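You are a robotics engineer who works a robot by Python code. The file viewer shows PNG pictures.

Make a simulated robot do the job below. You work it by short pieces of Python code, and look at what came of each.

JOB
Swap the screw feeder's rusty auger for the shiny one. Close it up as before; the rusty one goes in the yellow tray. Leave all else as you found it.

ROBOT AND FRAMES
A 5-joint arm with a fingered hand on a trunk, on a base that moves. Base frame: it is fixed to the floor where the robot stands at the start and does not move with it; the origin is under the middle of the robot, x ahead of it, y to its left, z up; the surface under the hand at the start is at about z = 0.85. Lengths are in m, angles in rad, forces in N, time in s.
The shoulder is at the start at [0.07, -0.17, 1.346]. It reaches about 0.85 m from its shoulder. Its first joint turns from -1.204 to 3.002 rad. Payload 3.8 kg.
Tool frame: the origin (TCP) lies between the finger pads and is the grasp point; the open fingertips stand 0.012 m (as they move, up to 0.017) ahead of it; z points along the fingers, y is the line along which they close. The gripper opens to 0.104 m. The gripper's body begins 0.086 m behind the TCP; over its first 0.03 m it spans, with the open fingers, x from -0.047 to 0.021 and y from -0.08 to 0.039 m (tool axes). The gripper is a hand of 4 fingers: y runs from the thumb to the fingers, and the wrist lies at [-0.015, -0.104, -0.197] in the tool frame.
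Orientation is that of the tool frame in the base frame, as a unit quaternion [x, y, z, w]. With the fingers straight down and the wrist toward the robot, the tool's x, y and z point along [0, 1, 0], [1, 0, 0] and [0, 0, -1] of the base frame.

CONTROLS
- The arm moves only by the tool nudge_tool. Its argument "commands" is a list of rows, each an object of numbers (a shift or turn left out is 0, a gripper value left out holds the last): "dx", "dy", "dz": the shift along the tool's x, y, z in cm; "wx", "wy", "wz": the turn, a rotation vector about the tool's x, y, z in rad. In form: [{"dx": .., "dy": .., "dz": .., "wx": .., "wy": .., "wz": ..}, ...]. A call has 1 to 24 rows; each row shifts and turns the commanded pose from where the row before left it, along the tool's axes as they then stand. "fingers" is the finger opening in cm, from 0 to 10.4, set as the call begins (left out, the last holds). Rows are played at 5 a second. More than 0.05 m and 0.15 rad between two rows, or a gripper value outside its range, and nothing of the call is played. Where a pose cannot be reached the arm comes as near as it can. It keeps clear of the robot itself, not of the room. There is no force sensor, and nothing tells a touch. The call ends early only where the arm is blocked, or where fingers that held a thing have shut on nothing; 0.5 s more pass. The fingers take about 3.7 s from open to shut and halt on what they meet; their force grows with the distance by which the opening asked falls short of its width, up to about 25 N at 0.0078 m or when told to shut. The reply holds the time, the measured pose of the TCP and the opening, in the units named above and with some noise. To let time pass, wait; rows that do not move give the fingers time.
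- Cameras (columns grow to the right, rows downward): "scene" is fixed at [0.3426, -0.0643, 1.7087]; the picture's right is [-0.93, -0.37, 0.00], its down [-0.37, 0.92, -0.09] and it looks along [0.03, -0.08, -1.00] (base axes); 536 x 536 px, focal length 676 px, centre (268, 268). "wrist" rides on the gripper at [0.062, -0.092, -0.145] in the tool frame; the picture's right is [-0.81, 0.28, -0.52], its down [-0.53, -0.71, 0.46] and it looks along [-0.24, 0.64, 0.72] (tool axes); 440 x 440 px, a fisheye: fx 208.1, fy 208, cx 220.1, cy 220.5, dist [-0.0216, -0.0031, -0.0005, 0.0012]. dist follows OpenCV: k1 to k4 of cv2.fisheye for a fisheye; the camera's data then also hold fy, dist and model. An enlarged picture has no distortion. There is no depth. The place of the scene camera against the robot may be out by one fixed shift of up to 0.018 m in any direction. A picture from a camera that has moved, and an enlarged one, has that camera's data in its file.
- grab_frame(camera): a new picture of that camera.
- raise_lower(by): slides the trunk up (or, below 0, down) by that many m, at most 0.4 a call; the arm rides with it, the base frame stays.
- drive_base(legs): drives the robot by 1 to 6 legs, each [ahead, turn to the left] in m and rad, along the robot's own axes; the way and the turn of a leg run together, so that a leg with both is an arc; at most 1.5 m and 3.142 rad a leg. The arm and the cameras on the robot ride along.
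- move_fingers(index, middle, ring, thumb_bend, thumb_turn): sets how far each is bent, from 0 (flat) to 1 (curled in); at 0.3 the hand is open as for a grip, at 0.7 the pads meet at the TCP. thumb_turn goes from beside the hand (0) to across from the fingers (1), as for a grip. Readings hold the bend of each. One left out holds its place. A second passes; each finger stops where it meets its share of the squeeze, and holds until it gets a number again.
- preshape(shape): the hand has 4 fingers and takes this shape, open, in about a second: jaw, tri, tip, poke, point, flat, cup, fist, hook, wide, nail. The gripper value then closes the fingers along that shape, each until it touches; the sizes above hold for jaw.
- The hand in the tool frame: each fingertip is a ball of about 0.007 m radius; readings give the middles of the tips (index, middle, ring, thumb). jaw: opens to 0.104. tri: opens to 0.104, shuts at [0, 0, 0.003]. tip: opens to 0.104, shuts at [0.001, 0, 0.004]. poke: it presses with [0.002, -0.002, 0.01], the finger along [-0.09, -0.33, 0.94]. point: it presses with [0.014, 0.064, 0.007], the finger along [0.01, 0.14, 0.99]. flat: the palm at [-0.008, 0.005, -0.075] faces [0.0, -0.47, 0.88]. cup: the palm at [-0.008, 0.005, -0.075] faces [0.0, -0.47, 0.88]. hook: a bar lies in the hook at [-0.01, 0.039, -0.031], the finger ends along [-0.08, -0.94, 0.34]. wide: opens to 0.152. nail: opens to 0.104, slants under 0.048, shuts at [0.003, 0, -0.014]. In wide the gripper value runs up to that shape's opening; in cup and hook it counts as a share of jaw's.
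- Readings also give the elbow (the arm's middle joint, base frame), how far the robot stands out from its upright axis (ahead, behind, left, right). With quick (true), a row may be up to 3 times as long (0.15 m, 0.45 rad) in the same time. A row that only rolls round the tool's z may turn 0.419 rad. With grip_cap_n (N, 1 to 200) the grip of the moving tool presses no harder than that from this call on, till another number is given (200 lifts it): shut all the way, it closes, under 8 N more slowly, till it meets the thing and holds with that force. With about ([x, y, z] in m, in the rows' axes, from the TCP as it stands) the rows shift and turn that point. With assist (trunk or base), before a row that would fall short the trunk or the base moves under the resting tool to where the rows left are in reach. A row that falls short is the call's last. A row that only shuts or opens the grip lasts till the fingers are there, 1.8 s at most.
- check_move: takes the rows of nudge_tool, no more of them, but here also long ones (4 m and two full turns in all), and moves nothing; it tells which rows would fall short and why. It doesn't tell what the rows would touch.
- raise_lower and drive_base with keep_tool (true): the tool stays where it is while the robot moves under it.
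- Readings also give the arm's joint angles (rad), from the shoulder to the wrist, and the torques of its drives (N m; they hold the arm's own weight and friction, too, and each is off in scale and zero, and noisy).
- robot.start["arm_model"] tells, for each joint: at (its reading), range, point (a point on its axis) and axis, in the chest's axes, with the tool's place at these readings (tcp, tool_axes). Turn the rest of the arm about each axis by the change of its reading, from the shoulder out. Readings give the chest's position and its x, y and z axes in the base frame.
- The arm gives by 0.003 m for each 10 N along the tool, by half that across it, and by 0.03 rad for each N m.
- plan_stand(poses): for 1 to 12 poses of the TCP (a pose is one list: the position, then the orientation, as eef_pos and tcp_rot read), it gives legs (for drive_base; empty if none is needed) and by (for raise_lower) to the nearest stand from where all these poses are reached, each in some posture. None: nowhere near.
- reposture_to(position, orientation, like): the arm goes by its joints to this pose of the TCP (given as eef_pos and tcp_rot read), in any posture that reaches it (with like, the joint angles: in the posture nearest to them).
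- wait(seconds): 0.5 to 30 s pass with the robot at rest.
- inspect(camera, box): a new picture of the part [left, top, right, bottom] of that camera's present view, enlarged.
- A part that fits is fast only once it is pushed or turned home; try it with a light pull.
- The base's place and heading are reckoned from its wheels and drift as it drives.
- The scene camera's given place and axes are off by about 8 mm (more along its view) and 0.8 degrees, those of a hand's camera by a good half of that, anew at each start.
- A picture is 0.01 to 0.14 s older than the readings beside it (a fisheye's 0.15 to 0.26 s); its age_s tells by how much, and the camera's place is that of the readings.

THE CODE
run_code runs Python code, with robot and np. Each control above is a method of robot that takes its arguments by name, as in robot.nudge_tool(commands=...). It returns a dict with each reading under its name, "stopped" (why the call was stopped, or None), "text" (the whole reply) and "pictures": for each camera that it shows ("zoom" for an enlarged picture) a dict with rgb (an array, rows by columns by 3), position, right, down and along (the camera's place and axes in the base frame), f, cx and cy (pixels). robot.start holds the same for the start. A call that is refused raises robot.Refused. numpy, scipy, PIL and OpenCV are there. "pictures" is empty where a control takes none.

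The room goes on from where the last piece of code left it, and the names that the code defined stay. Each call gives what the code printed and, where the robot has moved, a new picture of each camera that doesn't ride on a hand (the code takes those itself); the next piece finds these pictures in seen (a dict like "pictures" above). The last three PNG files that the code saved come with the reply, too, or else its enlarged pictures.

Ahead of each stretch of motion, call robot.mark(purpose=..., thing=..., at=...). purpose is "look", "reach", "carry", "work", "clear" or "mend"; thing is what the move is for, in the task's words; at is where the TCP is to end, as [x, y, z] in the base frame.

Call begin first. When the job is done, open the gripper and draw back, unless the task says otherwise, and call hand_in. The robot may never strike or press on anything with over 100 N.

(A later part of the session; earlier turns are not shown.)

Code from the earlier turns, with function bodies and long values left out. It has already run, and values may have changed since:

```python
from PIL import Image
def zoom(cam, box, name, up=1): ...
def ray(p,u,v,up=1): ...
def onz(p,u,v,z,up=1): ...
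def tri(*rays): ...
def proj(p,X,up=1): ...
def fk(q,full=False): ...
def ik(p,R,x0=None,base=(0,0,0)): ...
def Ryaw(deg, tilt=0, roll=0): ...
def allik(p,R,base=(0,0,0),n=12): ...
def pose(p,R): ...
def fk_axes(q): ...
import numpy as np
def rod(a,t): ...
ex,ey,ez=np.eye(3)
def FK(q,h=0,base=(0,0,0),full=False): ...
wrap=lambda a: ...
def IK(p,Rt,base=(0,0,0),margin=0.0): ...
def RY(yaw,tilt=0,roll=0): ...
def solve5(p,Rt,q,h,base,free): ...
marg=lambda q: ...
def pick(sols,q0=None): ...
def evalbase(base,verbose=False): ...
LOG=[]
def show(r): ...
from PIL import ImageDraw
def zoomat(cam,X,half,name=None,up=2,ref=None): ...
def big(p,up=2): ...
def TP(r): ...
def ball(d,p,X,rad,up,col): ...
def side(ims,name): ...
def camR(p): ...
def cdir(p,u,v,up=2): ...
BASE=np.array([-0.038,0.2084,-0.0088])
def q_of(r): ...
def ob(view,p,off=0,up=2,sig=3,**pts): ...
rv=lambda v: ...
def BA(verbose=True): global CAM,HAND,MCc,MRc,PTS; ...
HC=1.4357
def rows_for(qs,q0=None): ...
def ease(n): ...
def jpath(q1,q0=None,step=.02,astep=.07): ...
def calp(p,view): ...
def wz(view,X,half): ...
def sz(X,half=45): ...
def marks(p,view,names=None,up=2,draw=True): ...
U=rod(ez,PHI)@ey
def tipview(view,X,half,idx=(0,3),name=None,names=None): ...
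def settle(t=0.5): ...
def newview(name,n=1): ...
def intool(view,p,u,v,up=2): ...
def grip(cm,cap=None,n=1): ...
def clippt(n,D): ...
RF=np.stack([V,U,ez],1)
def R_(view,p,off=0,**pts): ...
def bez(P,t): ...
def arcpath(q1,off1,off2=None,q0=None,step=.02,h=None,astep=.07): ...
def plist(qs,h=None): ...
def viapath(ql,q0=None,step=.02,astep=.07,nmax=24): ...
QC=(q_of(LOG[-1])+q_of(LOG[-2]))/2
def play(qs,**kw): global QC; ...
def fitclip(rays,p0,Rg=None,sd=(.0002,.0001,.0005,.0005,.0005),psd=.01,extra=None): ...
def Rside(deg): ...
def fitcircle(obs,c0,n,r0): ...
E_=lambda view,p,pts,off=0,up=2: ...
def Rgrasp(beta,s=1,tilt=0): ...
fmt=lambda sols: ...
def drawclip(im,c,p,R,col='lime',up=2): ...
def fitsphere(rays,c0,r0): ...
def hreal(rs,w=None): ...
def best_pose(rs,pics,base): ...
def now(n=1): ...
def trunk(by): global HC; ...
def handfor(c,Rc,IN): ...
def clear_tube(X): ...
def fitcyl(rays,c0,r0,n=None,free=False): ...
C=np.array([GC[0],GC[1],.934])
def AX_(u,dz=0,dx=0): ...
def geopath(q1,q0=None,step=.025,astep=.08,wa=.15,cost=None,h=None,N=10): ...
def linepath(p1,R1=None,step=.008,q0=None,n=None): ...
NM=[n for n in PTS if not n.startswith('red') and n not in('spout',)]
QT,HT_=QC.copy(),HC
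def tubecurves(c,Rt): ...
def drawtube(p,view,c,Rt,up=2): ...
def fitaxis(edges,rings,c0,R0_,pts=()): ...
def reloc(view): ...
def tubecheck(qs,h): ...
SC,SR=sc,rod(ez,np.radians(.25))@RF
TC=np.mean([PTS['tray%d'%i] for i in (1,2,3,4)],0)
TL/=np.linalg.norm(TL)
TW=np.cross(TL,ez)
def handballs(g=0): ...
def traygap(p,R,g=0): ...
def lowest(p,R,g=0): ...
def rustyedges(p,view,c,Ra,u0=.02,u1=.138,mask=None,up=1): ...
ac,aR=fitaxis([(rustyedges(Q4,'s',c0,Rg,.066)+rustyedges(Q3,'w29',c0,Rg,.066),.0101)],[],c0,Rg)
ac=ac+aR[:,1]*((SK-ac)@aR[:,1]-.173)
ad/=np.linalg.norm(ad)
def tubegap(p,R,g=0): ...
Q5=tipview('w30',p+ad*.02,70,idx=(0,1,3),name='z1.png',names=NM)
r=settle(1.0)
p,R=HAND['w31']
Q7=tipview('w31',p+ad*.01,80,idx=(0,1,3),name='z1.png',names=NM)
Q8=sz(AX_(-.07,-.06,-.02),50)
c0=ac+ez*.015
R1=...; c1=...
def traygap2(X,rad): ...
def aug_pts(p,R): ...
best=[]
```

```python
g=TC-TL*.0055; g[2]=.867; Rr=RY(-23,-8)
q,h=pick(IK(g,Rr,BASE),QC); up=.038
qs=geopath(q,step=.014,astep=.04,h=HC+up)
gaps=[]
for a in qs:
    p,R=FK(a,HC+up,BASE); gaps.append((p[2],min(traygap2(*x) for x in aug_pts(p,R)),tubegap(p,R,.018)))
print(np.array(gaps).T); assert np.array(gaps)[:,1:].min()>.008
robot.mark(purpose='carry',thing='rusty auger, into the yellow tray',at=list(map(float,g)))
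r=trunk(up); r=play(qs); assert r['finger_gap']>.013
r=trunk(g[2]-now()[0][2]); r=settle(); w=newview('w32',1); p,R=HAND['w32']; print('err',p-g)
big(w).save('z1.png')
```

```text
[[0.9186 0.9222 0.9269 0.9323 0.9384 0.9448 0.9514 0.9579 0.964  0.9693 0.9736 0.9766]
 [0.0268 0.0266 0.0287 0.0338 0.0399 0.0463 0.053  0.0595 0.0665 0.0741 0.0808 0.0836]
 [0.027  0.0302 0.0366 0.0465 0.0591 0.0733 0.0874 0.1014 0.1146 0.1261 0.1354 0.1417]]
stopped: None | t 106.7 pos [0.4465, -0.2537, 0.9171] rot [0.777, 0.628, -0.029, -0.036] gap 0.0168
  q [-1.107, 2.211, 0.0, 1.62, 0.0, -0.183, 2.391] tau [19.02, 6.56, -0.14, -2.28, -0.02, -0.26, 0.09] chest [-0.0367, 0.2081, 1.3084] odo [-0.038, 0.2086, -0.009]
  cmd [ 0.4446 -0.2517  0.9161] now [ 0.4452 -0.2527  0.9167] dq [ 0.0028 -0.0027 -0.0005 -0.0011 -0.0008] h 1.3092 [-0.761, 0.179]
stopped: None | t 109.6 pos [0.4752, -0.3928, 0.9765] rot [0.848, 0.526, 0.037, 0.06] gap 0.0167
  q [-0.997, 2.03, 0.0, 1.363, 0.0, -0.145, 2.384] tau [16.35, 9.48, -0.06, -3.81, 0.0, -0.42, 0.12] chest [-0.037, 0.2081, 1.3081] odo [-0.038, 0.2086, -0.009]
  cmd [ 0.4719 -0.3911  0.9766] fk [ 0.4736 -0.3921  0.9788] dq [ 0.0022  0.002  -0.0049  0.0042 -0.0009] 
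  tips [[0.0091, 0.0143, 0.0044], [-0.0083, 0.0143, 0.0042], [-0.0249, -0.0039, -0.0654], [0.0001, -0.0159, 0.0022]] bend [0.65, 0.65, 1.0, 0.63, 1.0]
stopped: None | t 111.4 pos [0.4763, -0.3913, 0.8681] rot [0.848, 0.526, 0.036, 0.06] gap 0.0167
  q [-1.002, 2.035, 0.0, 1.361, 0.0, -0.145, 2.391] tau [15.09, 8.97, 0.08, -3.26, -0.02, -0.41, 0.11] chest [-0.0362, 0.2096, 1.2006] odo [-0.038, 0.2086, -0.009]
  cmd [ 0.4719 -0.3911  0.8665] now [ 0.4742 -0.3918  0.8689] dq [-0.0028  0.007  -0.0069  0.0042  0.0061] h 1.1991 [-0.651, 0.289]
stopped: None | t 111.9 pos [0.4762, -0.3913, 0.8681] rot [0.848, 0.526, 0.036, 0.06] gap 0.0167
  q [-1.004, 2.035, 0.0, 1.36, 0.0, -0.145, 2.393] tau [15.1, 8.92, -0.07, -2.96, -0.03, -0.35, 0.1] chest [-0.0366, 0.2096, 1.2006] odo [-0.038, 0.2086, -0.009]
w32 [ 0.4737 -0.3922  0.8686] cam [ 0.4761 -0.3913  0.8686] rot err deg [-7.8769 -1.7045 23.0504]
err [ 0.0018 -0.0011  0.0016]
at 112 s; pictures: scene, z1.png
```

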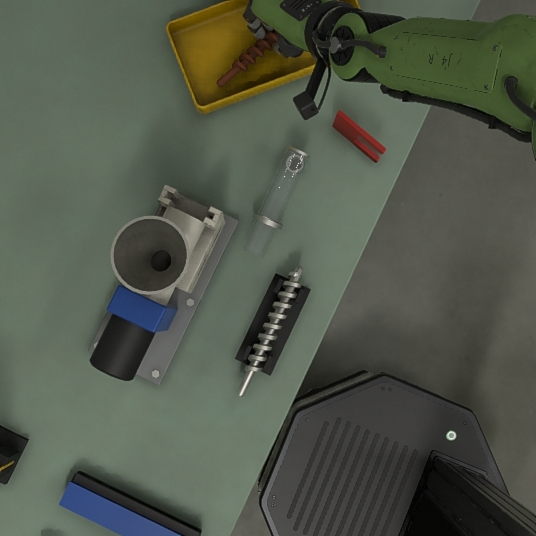

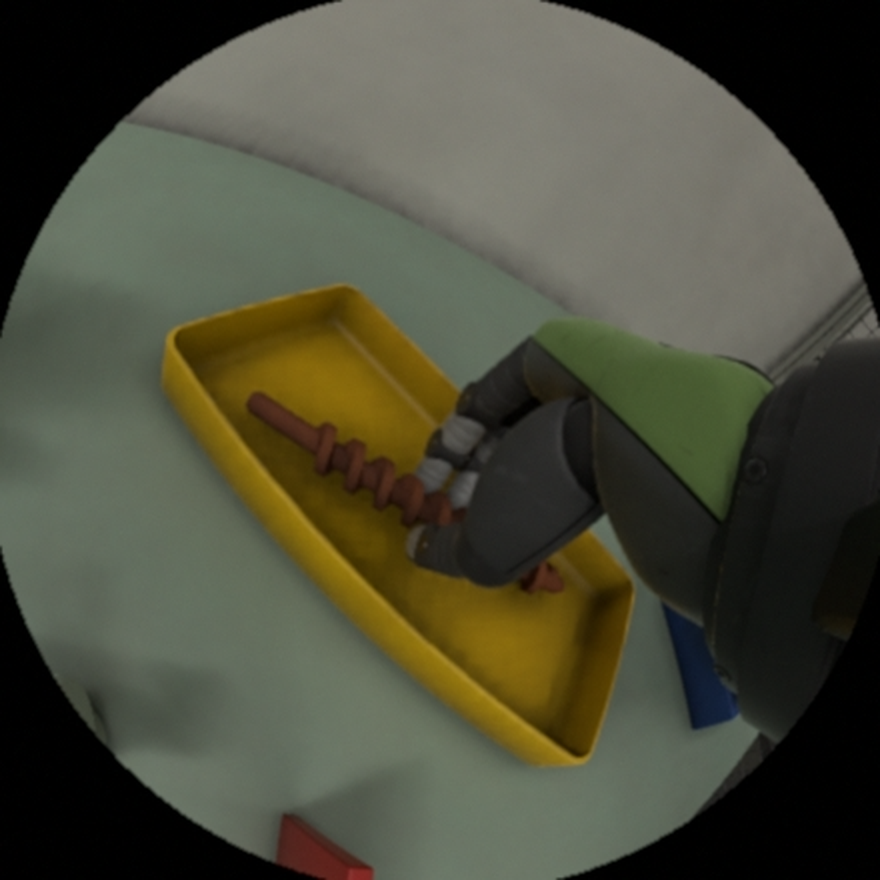

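```python
robot.mark(purpose='clear',thing='rusty auger in the yellow tray',at=[0.474,-0.392,0.94])
r=grip(3.0); r=settle(); w=newview('w33',1)
def bright(im,gm=.5): return Image.fromarray((255*(np.array(im)/255.)**gm).astype('uint8'))
T1=wz('w33',AX_(.015),14); bright(big(T1)).save('z1.png'); big(w).save('z2.png')
SC[2]=.8853; sd_=SR[:,1]
Rr=RY(.25,2); GS=SC+sd_*.064-Rr[:,2]*.0038
q,h=pick(IK(GS,Rr,BASE),QC); print(GS,q,h,HC)
qs=geopath(q,step=.022,astep=.06,h=HC+.075); plist(qs,HC+.075)
```

```text
stopped: None | t 113.3 pos [0.4761, -0.3928, 0.8687] rot [0.848, 0.526, 0.036, 0.061] gap 0.0305
  q [-1.005, 2.039, 0.0, 1.354, 0.0, -0.141, 2.395] tau [11.67, 7.54, -0.17, -2.07, -0.05, 0.01, 0.01] chest [-0.0369, 0.2087, 1.2005] odo [-0.038, 0.2086, -0.009]
  tips [[0.0088, 0.0219, 0.004], [-0.0096, 0.0219, 0.0042], [-0.0253, -0.0078, -0.0564], [-0.0001, -0.0238, 0.003]] bend [0.59, 0.59, 0.95, 0.58, 1.0]
stopped: None | t 113.8 pos [0.4762, -0.3929, 0.8688] rot [0.848, 0.526, 0.035, 0.06] gap 0.0305
  q [-1.005, 2.04, 0.0, 1.354, 0.0, -0.14, 2.396] tau [11.75, 7.38, -0.1, -2.13, -0.01, 0.01, 0.05] chest [-0.037, 0.2088, 1.2005] odo [-0.038, 0.2086, -0.009]
w33 [ 0.4756 -0.3928  0.8697] cam [ 0.4777 -0.392   0.8698] rot err deg [-7.9215 -1.7778 22.9523]
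[ 0.3357 -0.067   0.8891] [-0.9822  2.2483  2.4242 -0.888   2.2872] 1.2374848053017717 1.19910522834721
[ 0.4692 -0.3822  0.9393] [-8.2 -1.5 22.3] 0.17
[ 0.4655 -0.3696  0.9367] [-8.6 -1.4 21.3] 0.19
[ 0.461  -0.3536  0.9337] [-9.  -1.4 20.1] 0.22
[ 0.4553 -0.3351  0.9302] [-9.3 -1.4 18.8] 0.25
[ 0.4485 -0.3142  0.9267] [-9.6 -1.4 17.4] 0.27
[ 0.4407 -0.2913  0.9235] [-9.6 -1.5 16. ] 0.28
[ 0.4318 -0.2668  0.9208] [-9.4 -1.6 14.4] 0.29
[ 0.4218 -0.2414  0.9188] [-8.9 -1.7 12.8] 0.3
[ 0.411  -0.2156  0.9177] [-8.1 -1.8 11.1] 0.29
[ 0.3995 -0.1902  0.9174] [-7.  -1.7  9.4] 0.28
[ 0.3879 -0.1657  0.9179] [-5.7 -1.5  7.6] 0.26
[ 0.3765 -0.1428  0.9189] [-4.3 -1.3  5.9] 0.24
[ 0.3657 -0.122   0.9202] [-2.8 -1.   4.3] 0.22
[ 0.3559 -0.1037  0.9217] [-1.3 -0.7  2.8] 0.18
[ 0.3477 -0.0882  0.9234] [ 0.  -0.4  1.5] 0.14
[ 0.3409 -0.0758  0.9247] [ 1.1 -0.2  0.5] 0.11
[ 0.3357 -0.067   0.9257] [ 2.  -0.  -0.2] 0.09
at 114 s; pictures: scene, z1.png, z2.png
```

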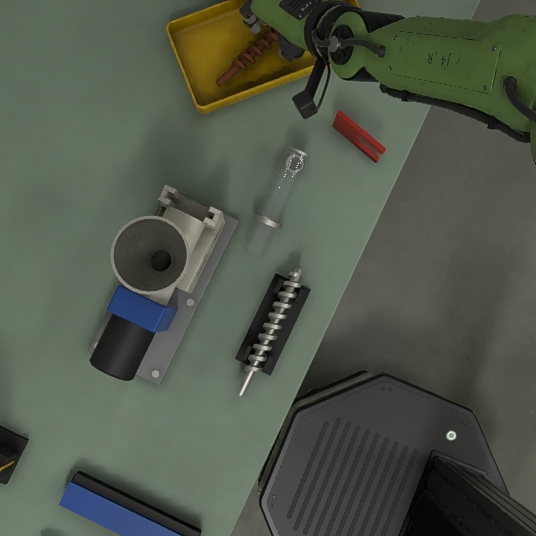

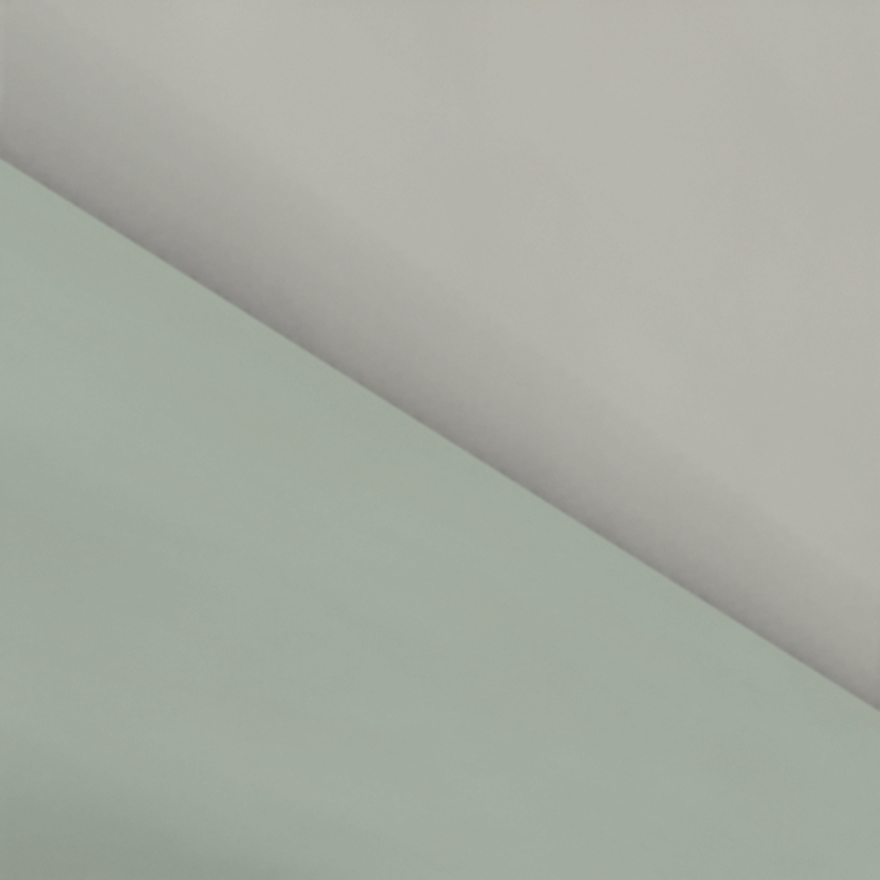

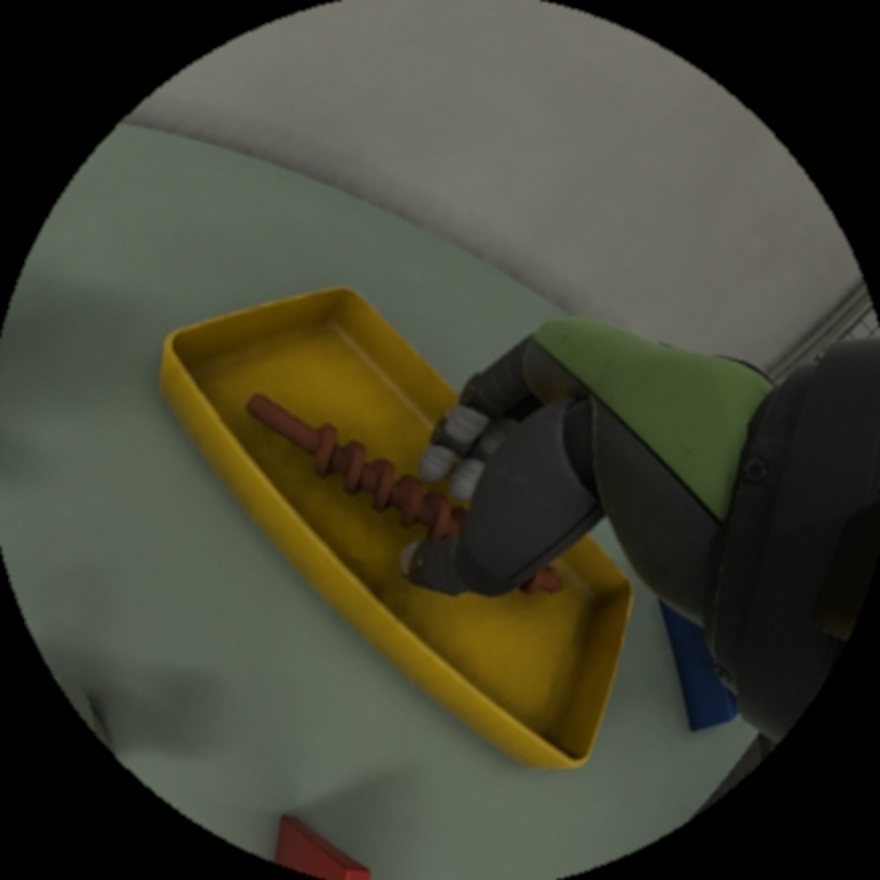

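```python
def boxd(d,lo,hi): return np.linalg.norm(np.maximum(0,np.maximum(np.array(lo)-d,d-np.array(hi))))
def feedgap_pt(X,rad,posts=True):
    d=RF.T@(X-C); o=[boxd(d,(-.036,-.009,-.08),(.036,.1,-.023)),np.hypot(max(0,np.hypot(d[0],d[2])-.024),max(0,.011-d[1]))]
    if posts: o+=[boxd(d,(-.036,-.0102,-.03),(-.022,.0105,.012)),boxd(d,(.022,-.0102,-.03),(.036,.0105,.012))]
    zz=np.clip(d[2],.02,.095); rr=.013+(zz-.02)*.36; o.append(np.hypot(max(0,np.hypot(d[0],d[1]-.0706)-rr)*.94,d[2]-zz))
    return min(o)-rad
def feedgap(p,R,g=0): return min(feedgap_pt(p+R@t,rad) for t,rad in handballs(g)+[((.062,-.101,-.151),.026),((0,.01,-.07),.024),((0,-.03,-.09),.03)])
up=.09; qs=geopath(q,step=.022,astep=.06,h=HC+up)
gaps=np.array([(tubegap(*FK(a,HC+up,BASE),.034),feedgap(*FK(a,HC+up,BASE),.034)) for a in qs]); print(gaps.T); assert gaps.min()>.008
r=trunk(up)
robot.mark(purpose='reach',thing='shiny auger',at=list(map(float,GS)))
r=play(qs,fingers=3.4)
r=trunk(GS[2]-now()[0][2]); r=settle(); w=newview('w34',1); p,R=HAND['w34']; print('err',p-GS)
def drawaug(p,view,tip,a,up=2,im=None):
    im=im or big(p,up); d=ImageDraw.Draw(im); cc=calp(p,view)
    v=cc['position']-tip; v=v-a*(v@a); L=np.linalg.norm(v); v/=L; s_=np.cross(a,v)
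    for rad,u0,u1 in ((.0104,.018,.14),(.005,0.006,.17)):
        k=rad/L
        for sg in (1,-1):
            o=tip+rad*(k*v+sg*np.sqrt(1-k*k)*s_); d.line([tuple(x) for x in proj(cc,np.array([o+a*u0,o+a*u1]),up)],fill='lime')
    for u in (0,.173):
        x,y=proj(cc,tip+a*u,up)[0]; d.ellipse([x-3,y-3,x+3,y+3],fill='red')
    return im
T2=wz('w34',p+U*.012,85); im=drawaug(T2,'w34',SC,sd_); d=ImageDraw.Draw(im)
for t in np.array(r['fingertips'])[[0,1,3]]: ball(d,calp(T2,'w34'),p+R@t,.007,2,'yellow')
im.save('z1.png')
```

```text
[[0.1178 0.1054 0.0901 0.0727 0.0542 0.0345 0.021  0.0195 0.0224 0.0296 0.0369 0.0391 0.0438 0.0498 0.0562 0.0618 0.0662]
 [0.1557 0.1481 0.1391 0.1296 0.1206 0.113  0.0995 0.0803 0.0539 0.0285 0.0121 0.0197 0.0284 0.0385 0.051  0.0627 0.0678]]
stopped: None | t 115.4 pos [0.4756, -0.3931, 0.9577] rot [0.848, 0.526, 0.036, 0.059] gap 0.0309
  q [-1.004, 2.035, 0.0, 1.361, 0.0, -0.147, 2.391] tau [15.09, 8.77, -0.15, -3.16, -0.02, -0.31, 0.07] chest [-0.038, 0.2089, 1.2885] odo [-0.038, 0.2086, -0.009]
  cmd [ 0.4719 -0.3911  0.9565] now [ 0.4736 -0.3922  0.9573] dq [-0.0048  0.007  -0.0069  0.0022  0.0061] h 1.2891 [-0.741, 0.199]
stopped: None | t 119.3 pos [0.3393, -0.0689, 0.9405] rot [0.726, 0.687, -0.012, -0.012] gap 0.0343
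  q [-0.981, 2.253, 0.0, 2.416, 0.0, -0.881, 2.292] tau [14.95, 4.35, -0.18, 0.49, -0.06, -0.22, 0.02] chest [-0.0372, 0.2074, 1.2891] odo [-0.038, 0.2086, -0.009]
  cmd [ 0.3357 -0.067   0.9407] fk [ 0.3385 -0.0681  0.9407] dq [ 0.0012  0.0047 -0.0082  0.007   0.0048] 
  tips [[0.0087, 0.0235, 0.0043], [-0.0094, 0.0236, 0.0038], [-0.0253, -0.0078, -0.0564], [0.0004, -0.0258, 0.0036]] bend [0.57, 0.57, 0.95, 0.56, 1.0]
stopped: None | t 120.4 pos [0.3391, -0.0675, 0.8897] rot [0.726, 0.687, -0.012, -0.012] gap 0.0343
  q [-0.981, 2.257, 0.0, 2.417, 0.0, -0.881, 2.295] tau [14.8, 4.41, -0.15, 0.46, -0.03, -0.2, 0.05] chest [-0.0377, 0.2088, 1.2374] odo [-0.038, 0.2086, -0.009]
  cmd [ 0.3357 -0.067   0.8892] now [ 0.3385 -0.0674  0.8895] dq [ 0.0012  0.0087 -0.0072  0.007   0.0078] h 1.2376 [-0.69, 0.25]
stopped: None | t 121.0 pos [0.3392, -0.0677, 0.8895] rot [0.726, 0.687, -0.012, -0.012] gap 0.0343
  q [-0.981, 2.255, 0.0, 2.416, 0.0, -0.88, 2.295] tau [14.05, 4.53, -0.18, 0.68, 0.0, -0.29, 0.05] chest [-0.0376, 0.2087, 1.2375] odo [-0.038, 0.2086, -0.009]
w34 [ 0.3385 -0.0677  0.8898] cam [ 0.3409 -0.0669  0.8906] rot err deg [ 1.9172  0.0394 -0.1973]
err [ 0.0029 -0.0007  0.0007]
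at 121 s; pictures: scene, z1.png
```

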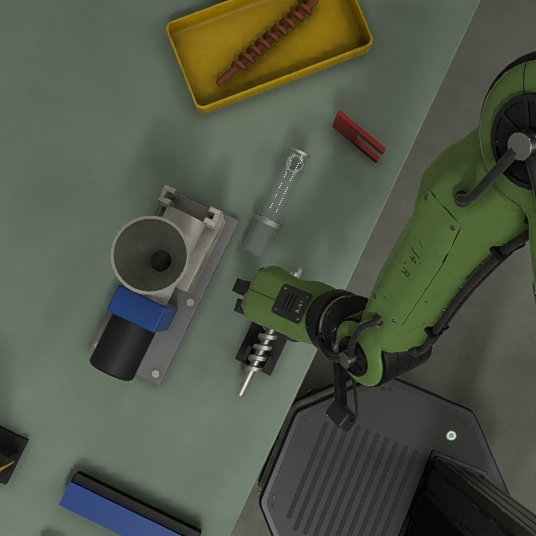

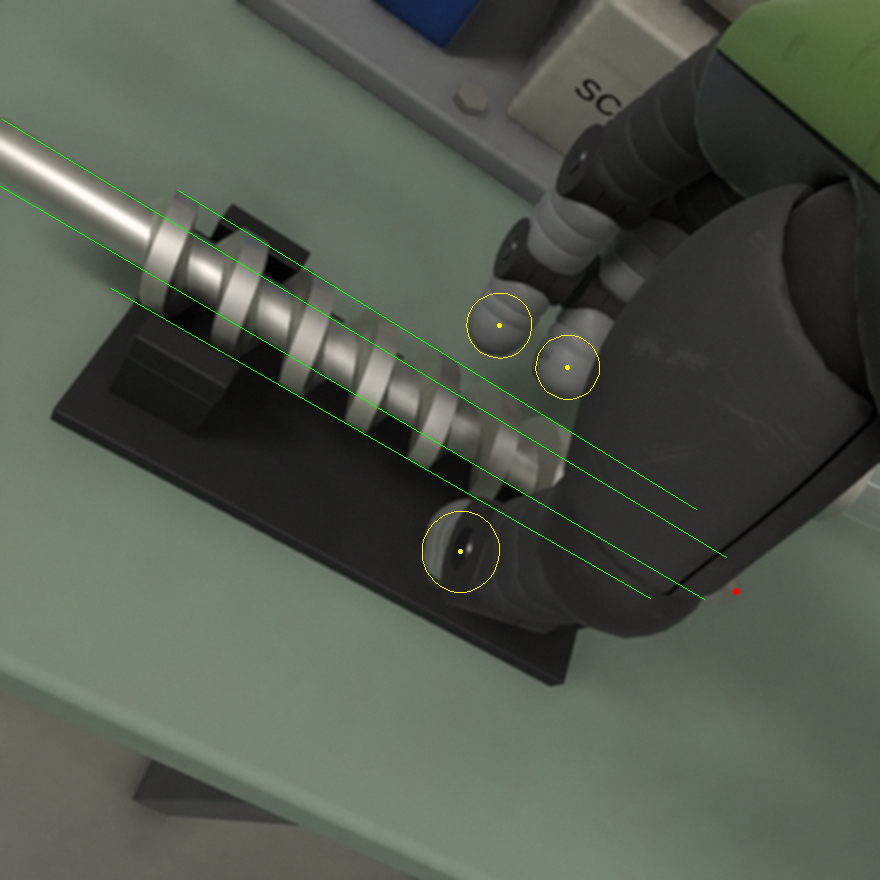

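```python
w=newview('w35',1)
big(w,2).save('a.png')
z=tipview('w35',GS,60,idx=(0,1,3),name='b.png')
s=robot.grab_frame(camera='scene')['pictures']['scene']; big(s,2).save('c.png')
print(now(), FK(QC,HC,BASE)[0])
```

```text
w35 [ 0.3385 -0.0677  0.8898] cam [ 0.3409 -0.0669  0.8906] rot err deg [ 1.9172  0.0394 -0.1973]
{'chFB1': (147, 120), 'chFB2': (28, 46), 'chFF1': (681, 453), 'chFF2': (586, 394), 'chNB1': (20, 326), 'chNF1': (631, 675), 'chNF2': (525, 615), 'plateNF': (851, 258), 'restFF': (613, 473), 'restNF': (536, 776), 'stip': (801, 634)}
tips [[ 0.3623 -0.0604  0.8847]
 [ 0.3614 -0.0785  0.8852]
 [ 0.3127 -0.0659  0.887 ]]
(array([ 0.3385, -0.0677,  0.8894]), array([[ 0.0568,  0.9978, -0.0334],
       [ 0.9984, -0.0567,  0.0026],
       [ 0.0007, -0.0335, -0.9994]])) [ 0.3357 -0.067   0.8892]
at 121 s; pictures: a.png, b.png, c.png
```

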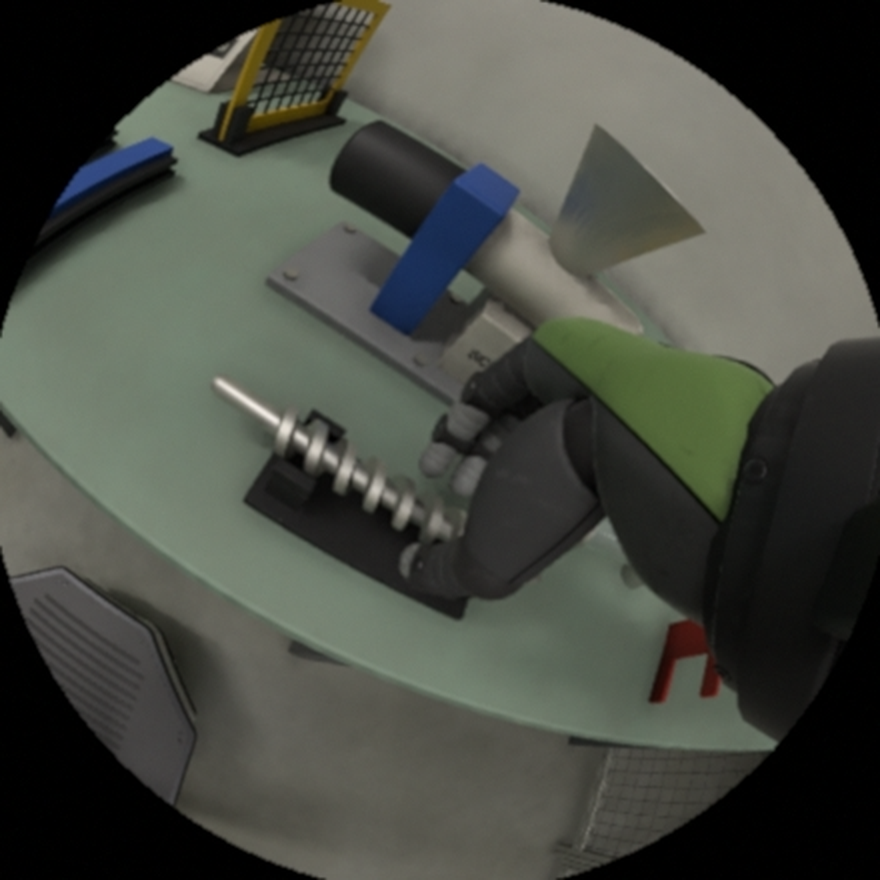

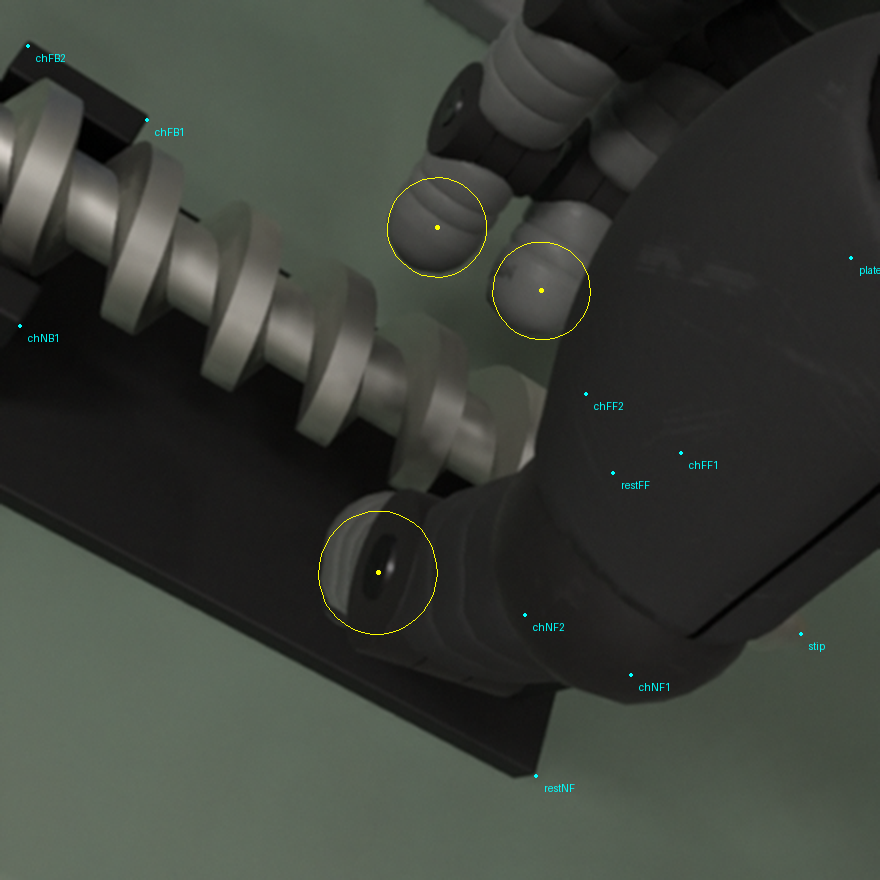

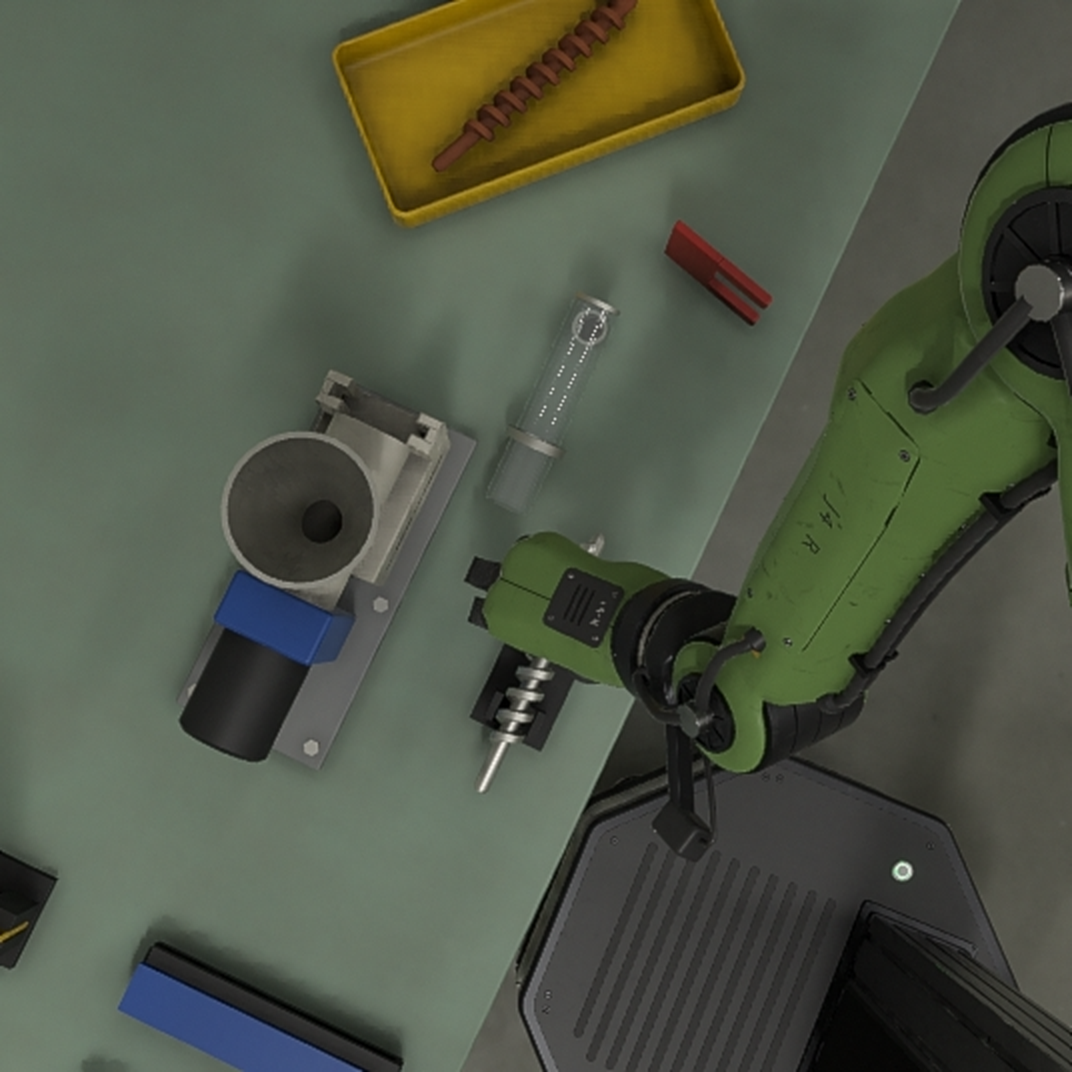

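```python
qs=linepath(FK(QC,HC,BASE)[0]+[-.0022,0,-.0006],n=1)
r=play(qs+[qs[-1]]*4,fingers=0,grip_cap_n=18)
settle()
w=newview('w36',1)
z=tipview('w36',GS+U*.02,100,idx=(0,1,3),name='b.png')
drawaug(z,'w36',SC,sd_).save('a.png')
print(LOG[-1]['fingertips'],LOG[-1]['finger_gap'])
```

```text
stopped: None | t 122.4 pos [0.3379, -0.067, 0.887] rot [0.727, 0.687, -0.012, -0.014] gap 0.0168
  q [-0.984, 2.248, 0.0, 2.419, 0.0, -0.883, 2.288] tau [14.73, 4.57, -0.1, 0.72, -0.01, -0.33, 0.05] chest [-0.0375, 0.2086, 1.2375] odo [-0.038, 0.2086, -0.009]
  cmd [ 0.3335 -0.067   0.8886] fk [ 0.3361 -0.0679  0.8882] dq [-0.0004  0.0074 -0.0092  0.0088  0.0085] 
  tips [[0.009, 0.0126, 0.004], [-0.0084, 0.0129, 0.0037], [-0.0252, -0.0064, -0.0592], [0.0, -0.0165, 0.0018]] bend [0.66, 0.66, 0.97, 0.62, 1.0]
stopped: None | t 122.9 pos [0.3381, -0.0671, 0.8873] rot [0.727, 0.686, -0.012, -0.014] gap 0.014
  q [-0.984, 2.25, 0.0, 2.419, 0.0, -0.885, 2.29] tau [14.27, 5.46, -0.26, 1.29, -0.02, -0.2, 0.06] chest [-0.0375, 0.2086, 1.2375] odo [-0.038, 0.2086, -0.009]
w36 [ 0.3366 -0.0681  0.8878] cam [ 0.3394 -0.0667  0.8879] rot err deg [ 2.0207 -0.0442 -0.1427]
{'bolt2': (520, 165), 'chFB1': (392, 288), 'chFB2': (330, 250), 'chFF1': (669, 462), 'chFF2': (619, 431), 'chNB1': (327, 394), 'chNB2': (255, 354), 'chNF1': (644, 576), 'chNF2': (589, 545), 'plateNF': (756, 363), 'restFB': (298, 267), 'restFF': (633, 474), 'restNB': (189, 412), 'restNF': (593, 630), 'shank': (132, 165), 'stip': (731, 556)}
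tips [[ 0.3496 -0.0598  0.8834]
 [ 0.3489 -0.0772  0.8837]
 [ 0.3196 -0.0667  0.8853]]
[[0.009, 0.0126, 0.004], [-0.0084, 0.0129, 0.0037], [-0.0246, -0.0062, -0.0625], [0.0004, -0.017, 0.0031]] 0.014
at 123 s; pictures: scene, b.png, a.png
```

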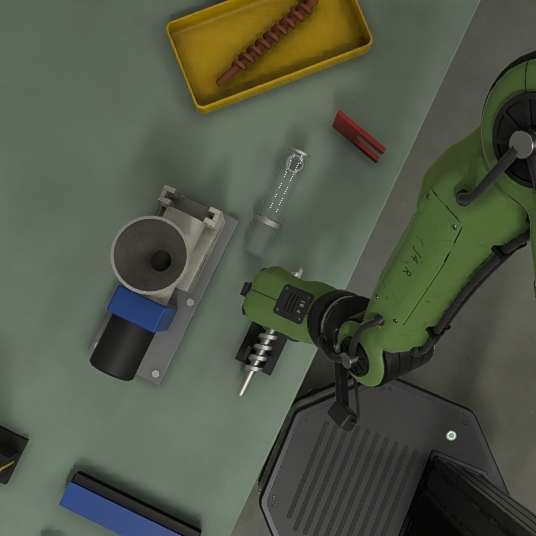

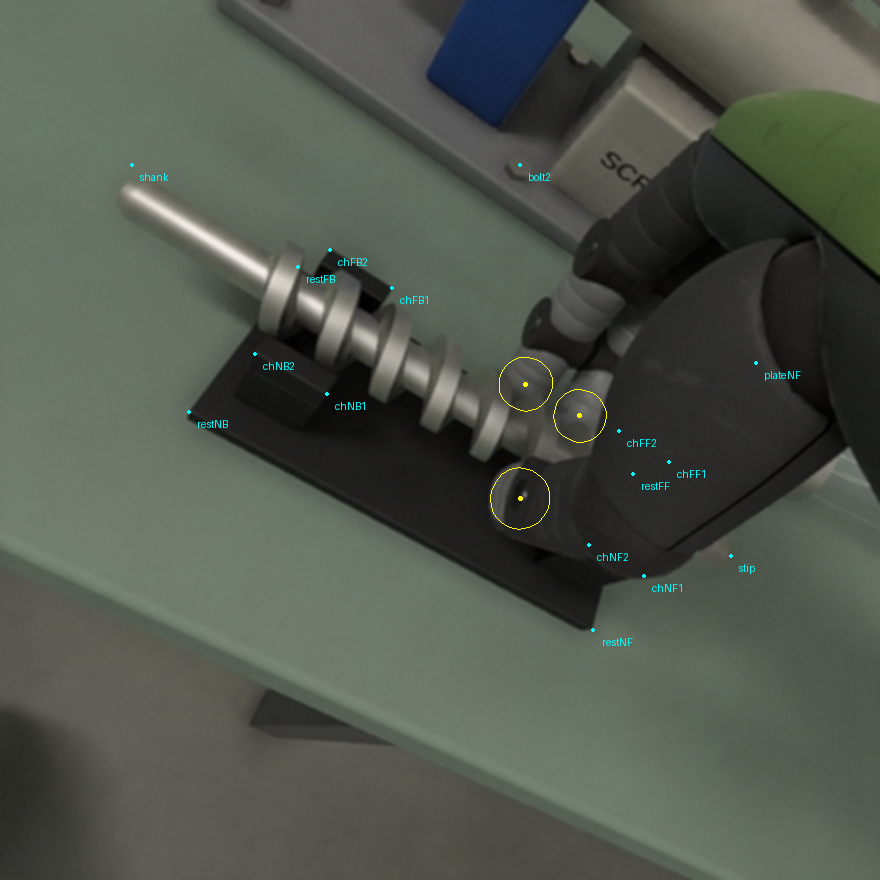

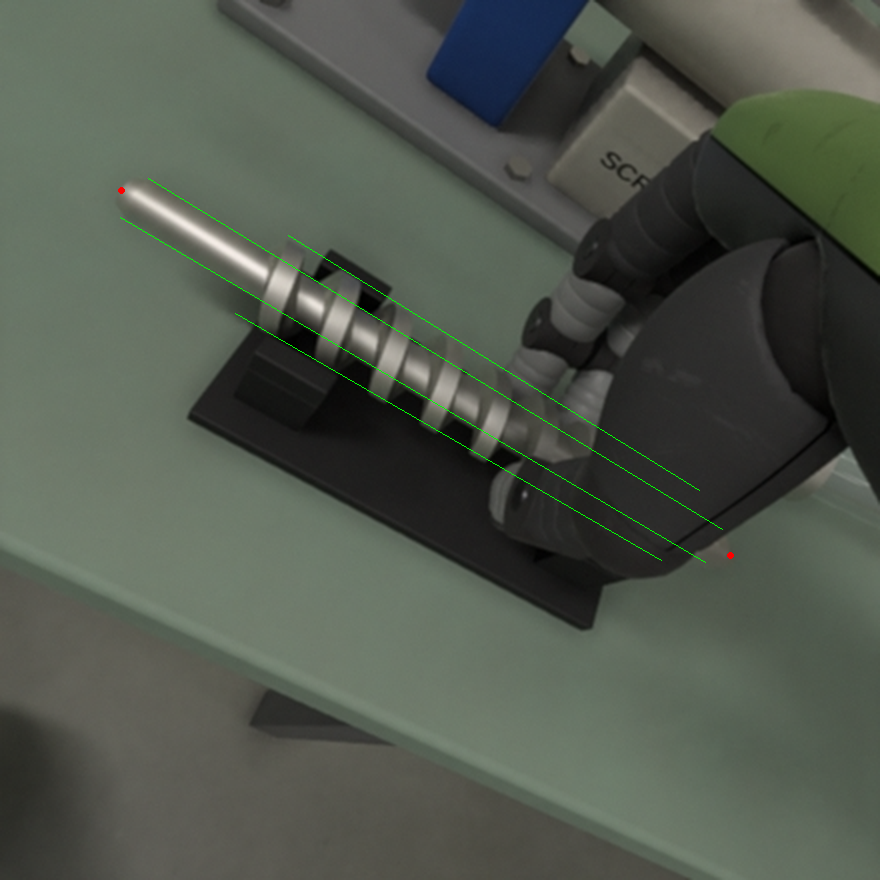

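```python
for h in (1.27,1.2876,1.295):
    q=QT.copy()
    for u in (-.029,-.08,-.132):
        q,ang,e=solve5(AX_(u,.003),RY(0,0,2),q,h,BASE,RY(0,0,2)[:,0]); p,R=FK(q,h,BASE)
        print(h,u,q,round(ang,1),e<1e-5,round(marg(q),2),'gap',round(feedgap(p,R,.014),4))
```

```text
1.27 -0.029 [-0.9376  2.2942  1.8243 -0.2567  2.3563] 0.6 True 0.21 gap 0.0
1.27 -0.08 [-0.9082  2.1502  1.7205 -0.1548  2.2122] -1.1 True 0.24 gap 0.051
1.27 -0.132 [-0.9057  2.0656  1.5698 -0.004   2.1275] -1.2 True 0.25 gap 0.103
1.2876 -0.029 [-1.0081  2.3597  1.7521 -0.1781  2.4218] 4.9 True 0.14 gap -0.0001
1.2876 -0.08 [-0.9966  2.2392  1.639  -0.0663  2.3013] 4.2 True 0.16 gap 0.051
1.2876 -0.132 [-1.021   2.1793  1.4674  0.1071  2.2413] 5.7 True 0.13 gap 0.1029
1.295 -0.029 [-1.0379  2.3859  1.7193 -0.1423  2.4479] 6.8 True 0.11 gap -0.0001
1.295 -0.08 [-1.0334  2.2736  1.6015 -0.0256  2.3356] 6.5 True 0.12 gap 0.0509
1.295 -0.132 [-1.0689  2.2224  1.4184  0.1602  2.2842] 8.6 True 0.08 gap 0.1029
at 123 s; pictures: none, as the robot has not moved
```

```python
robot.mark(purpose='carry',thing='shiny auger',at=[float(x) for x in AX_(-.132,.003)])
trunk(.045)
settle()
w=newview('w37',1)
p,R=HAND['w37']
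z=tipview('w37',p+U*.02,100,idx=(0,1,3),name='b.png')
p36,R36=HAND['w36']
tipn=p+R@R36.T@(SC-p36); dn=R@R36.T@sd_
drawaug(z,'w37',tipn,dn).save('a.png')
zs=sz(p+U*.02,85); drawaug(zs,'s',tipn,dn).save('c.png')
print(LOG[-1]['fingertips'],LOG[-1]['finger_gap'])
```

```text
stopped: None | t 123.8 pos [0.3376, -0.0678, 0.9344] rot [0.727, 0.687, -0.012, -0.013] gap 0.0139
  q [-0.981, 2.243, 0.0, 2.421, 0.0, -0.885, 2.281] tau [15.0, 4.54, 0.04, 0.53, -0.04, -0.26, 0.04] chest [-0.0369, 0.2088, 1.2824] odo [-0.038, 0.2086, -0.009]
  cmd [ 0.3335 -0.067   0.9336] now [ 0.3362 -0.0681  0.9341] dq [ 0.0026  0.0024 -0.0072  0.0068  0.0015] h 1.2826 [-0.735, 0.205]
stopped: None | t 124.3 pos [0.338, -0.0687, 0.9323] rot [0.727, 0.687, -0.012, -0.013] gap 0.0139
  q [-0.981, 2.244, 0.0, 2.423, 0.0, -0.887, 2.283] tau [15.61, 5.53, 0.0, 1.0, -0.02, -0.35, 0.1] chest [-0.0364, 0.2083, 1.2818] odo [-0.038, 0.2086, -0.009]
w37 [ 0.3359 -0.0677  0.9332] cam [ 0.3384 -0.0668  0.934 ] rot err deg [ 1.9336 -0.0062 -0.2354]
{'blueNF': (577, 5), 'bolt1': (242, 82), 'bolt2': (463, 232), 'chFB1': (337, 358), 'chFB2': (285, 327), 'chFF1': (578, 500), 'chFF2': (534, 474), 'chNB1': (278, 452), 'chNB2': (218, 420), 'chNF1': (548, 599), 'chNF2': (500, 574), 'plateNB': (197, 86), 'plateNF': (677, 403), 'postFBo': (798, 132), 'postFFi': (831, 181), 'postFFo': (832, 161), 'postNBi': (786, 221), 'postNBo': (783, 247), 'postNFi': (826, 251), 'postNFo': (824, 279), 'restFB': (262, 334), 'restFF': (556, 506), 'restNB': (166, 464), 'restNF': (512, 643), 'shank': (118, 272), 'stip': (628, 581)}
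tips [[ 0.3489 -0.0594  0.9288]
 [ 0.3482 -0.0768  0.9291]
 [ 0.3189 -0.0663  0.9307]]
[[0.009, 0.0126, 0.004], [-0.0084, 0.0129, 0.0037], [-0.024, -0.0044, -0.066], [0.0004, -0.017, 0.0031]] 0.0139
at 124 s; pictures: scene, b.png, a.png, c.png
```

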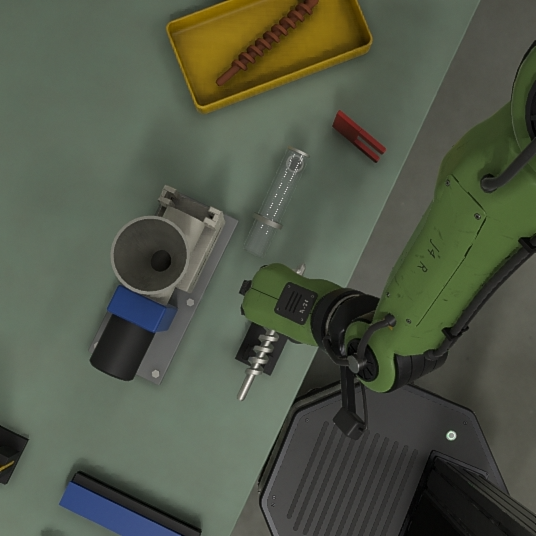

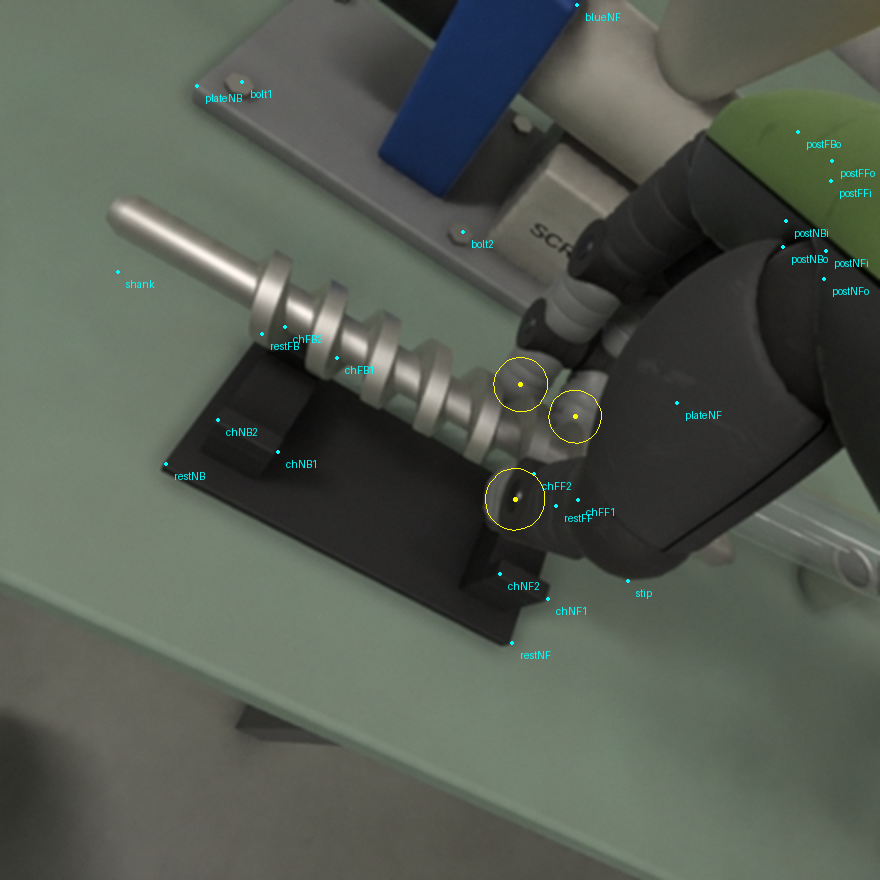

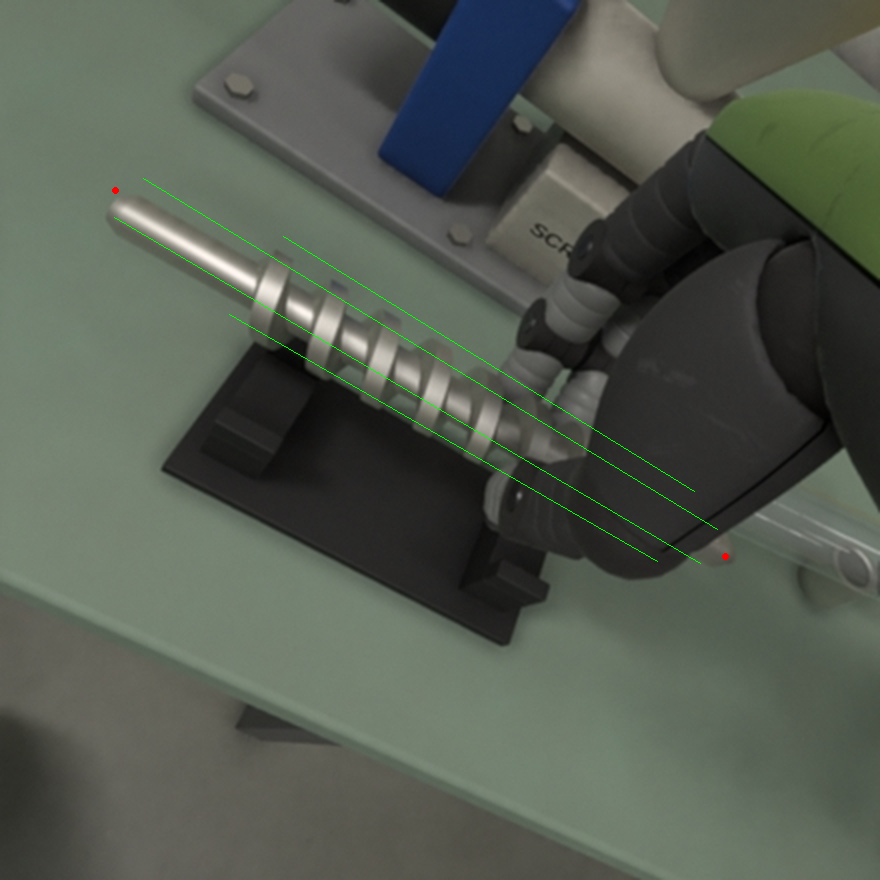

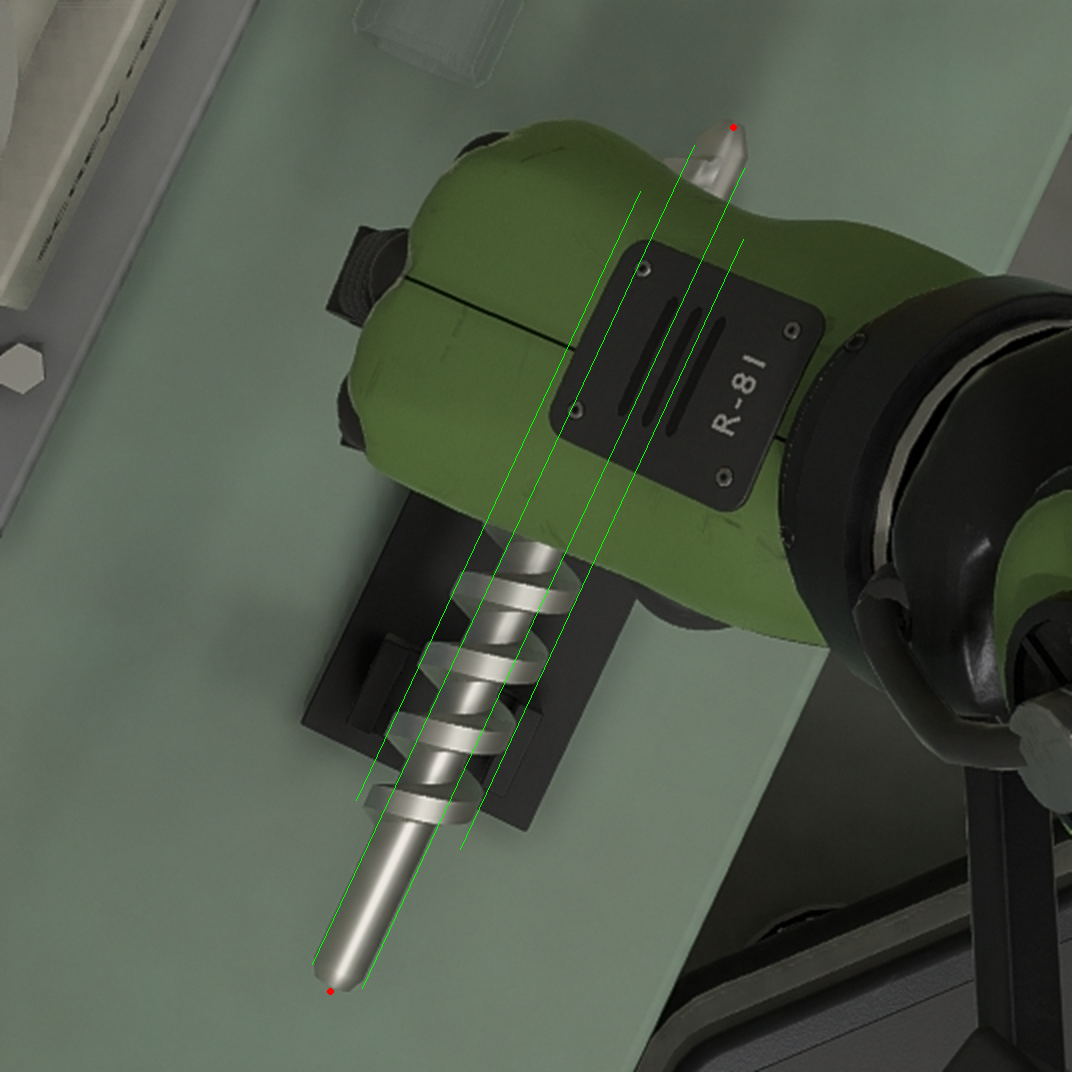

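```python
def Raxis(a):
    a=a/np.linalg.norm(a); v=np.cross(a,ez); v/=np.linalg.norm(v); return np.stack([v,a,np.cross(v,a)],1)
ed=[(E_('w37',z,[(138,197),(260,265),(115,232),(248,304)]),.005),
    (E_('w37',z,[(290,253),(346,284),(399,315),(451,343),(268,347),(324,380),(378,409),(429,436),(478,463)]),.0104),
    (E_('s',zs,[(314,966),(378,825),(364,982),(434,826)]),.005),
    (E_('s',zs,[(363,803),(387,727),(419,657),(452,592),(484,797),(517,727),(549,660),(581,592)]),.0104)]
pt=[(E_('s',zs,[(735,124)])[0],0),(E_('s',zs,[(332,986)])[0],.173),(E_('w37',z,[(729,553)])[0],0)]
ca,Ra=fitaxis(ed,[],tipn,Raxis(dn),pt)
print('in hand tip',R.T@(ca-p),'dir',R.T@Ra[:,1],'at grip',R.T@(ca+Ra[:,1]*.064-p))
z2=wz('w37',ca+Ra[:,1]*.14,45); drawaug(z2,'w37',ca,Ra[:,1]).save('a.png')
z3=wz('w37',ca+Ra[:,1]*.04,55); drawaug(z3,'w37',ca,Ra[:,1]).save('b.png')
zs2=sz(ca+Ra[:,1]*.13,45); drawaug(zs2,'s',ca,Ra[:,1]).save('c.png')
```

```text
c rel [-0.1452  0.0031 -0.0024] +- [0.0002 0.0002 0.0005] yaw(+V) -0.48 pitch(rear up) -2.42 +- [0.11 0.26] 
 res [-0.7 -0.3 -0.3 -0.7  0.1  0.4  0.4  0.9  0.1  0.6  0.5  0.3  0.3 -0.3 -0.1 -0.2 -0.6 -1.3  0.6  0.6  0.2  0.   0.1  0.3  0.3 -0.3  0.3 -0.   0.
 -0.2 -0.   0.2 -0.2  0.3]
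in hand tip [-0.0632 -0.0007  0.0012] dir [ 0.9991 -0.0028  0.0423] at grip [ 0.0008 -0.0009  0.0039]
at 124 s; pictures: a.png, b.png, c.png
```

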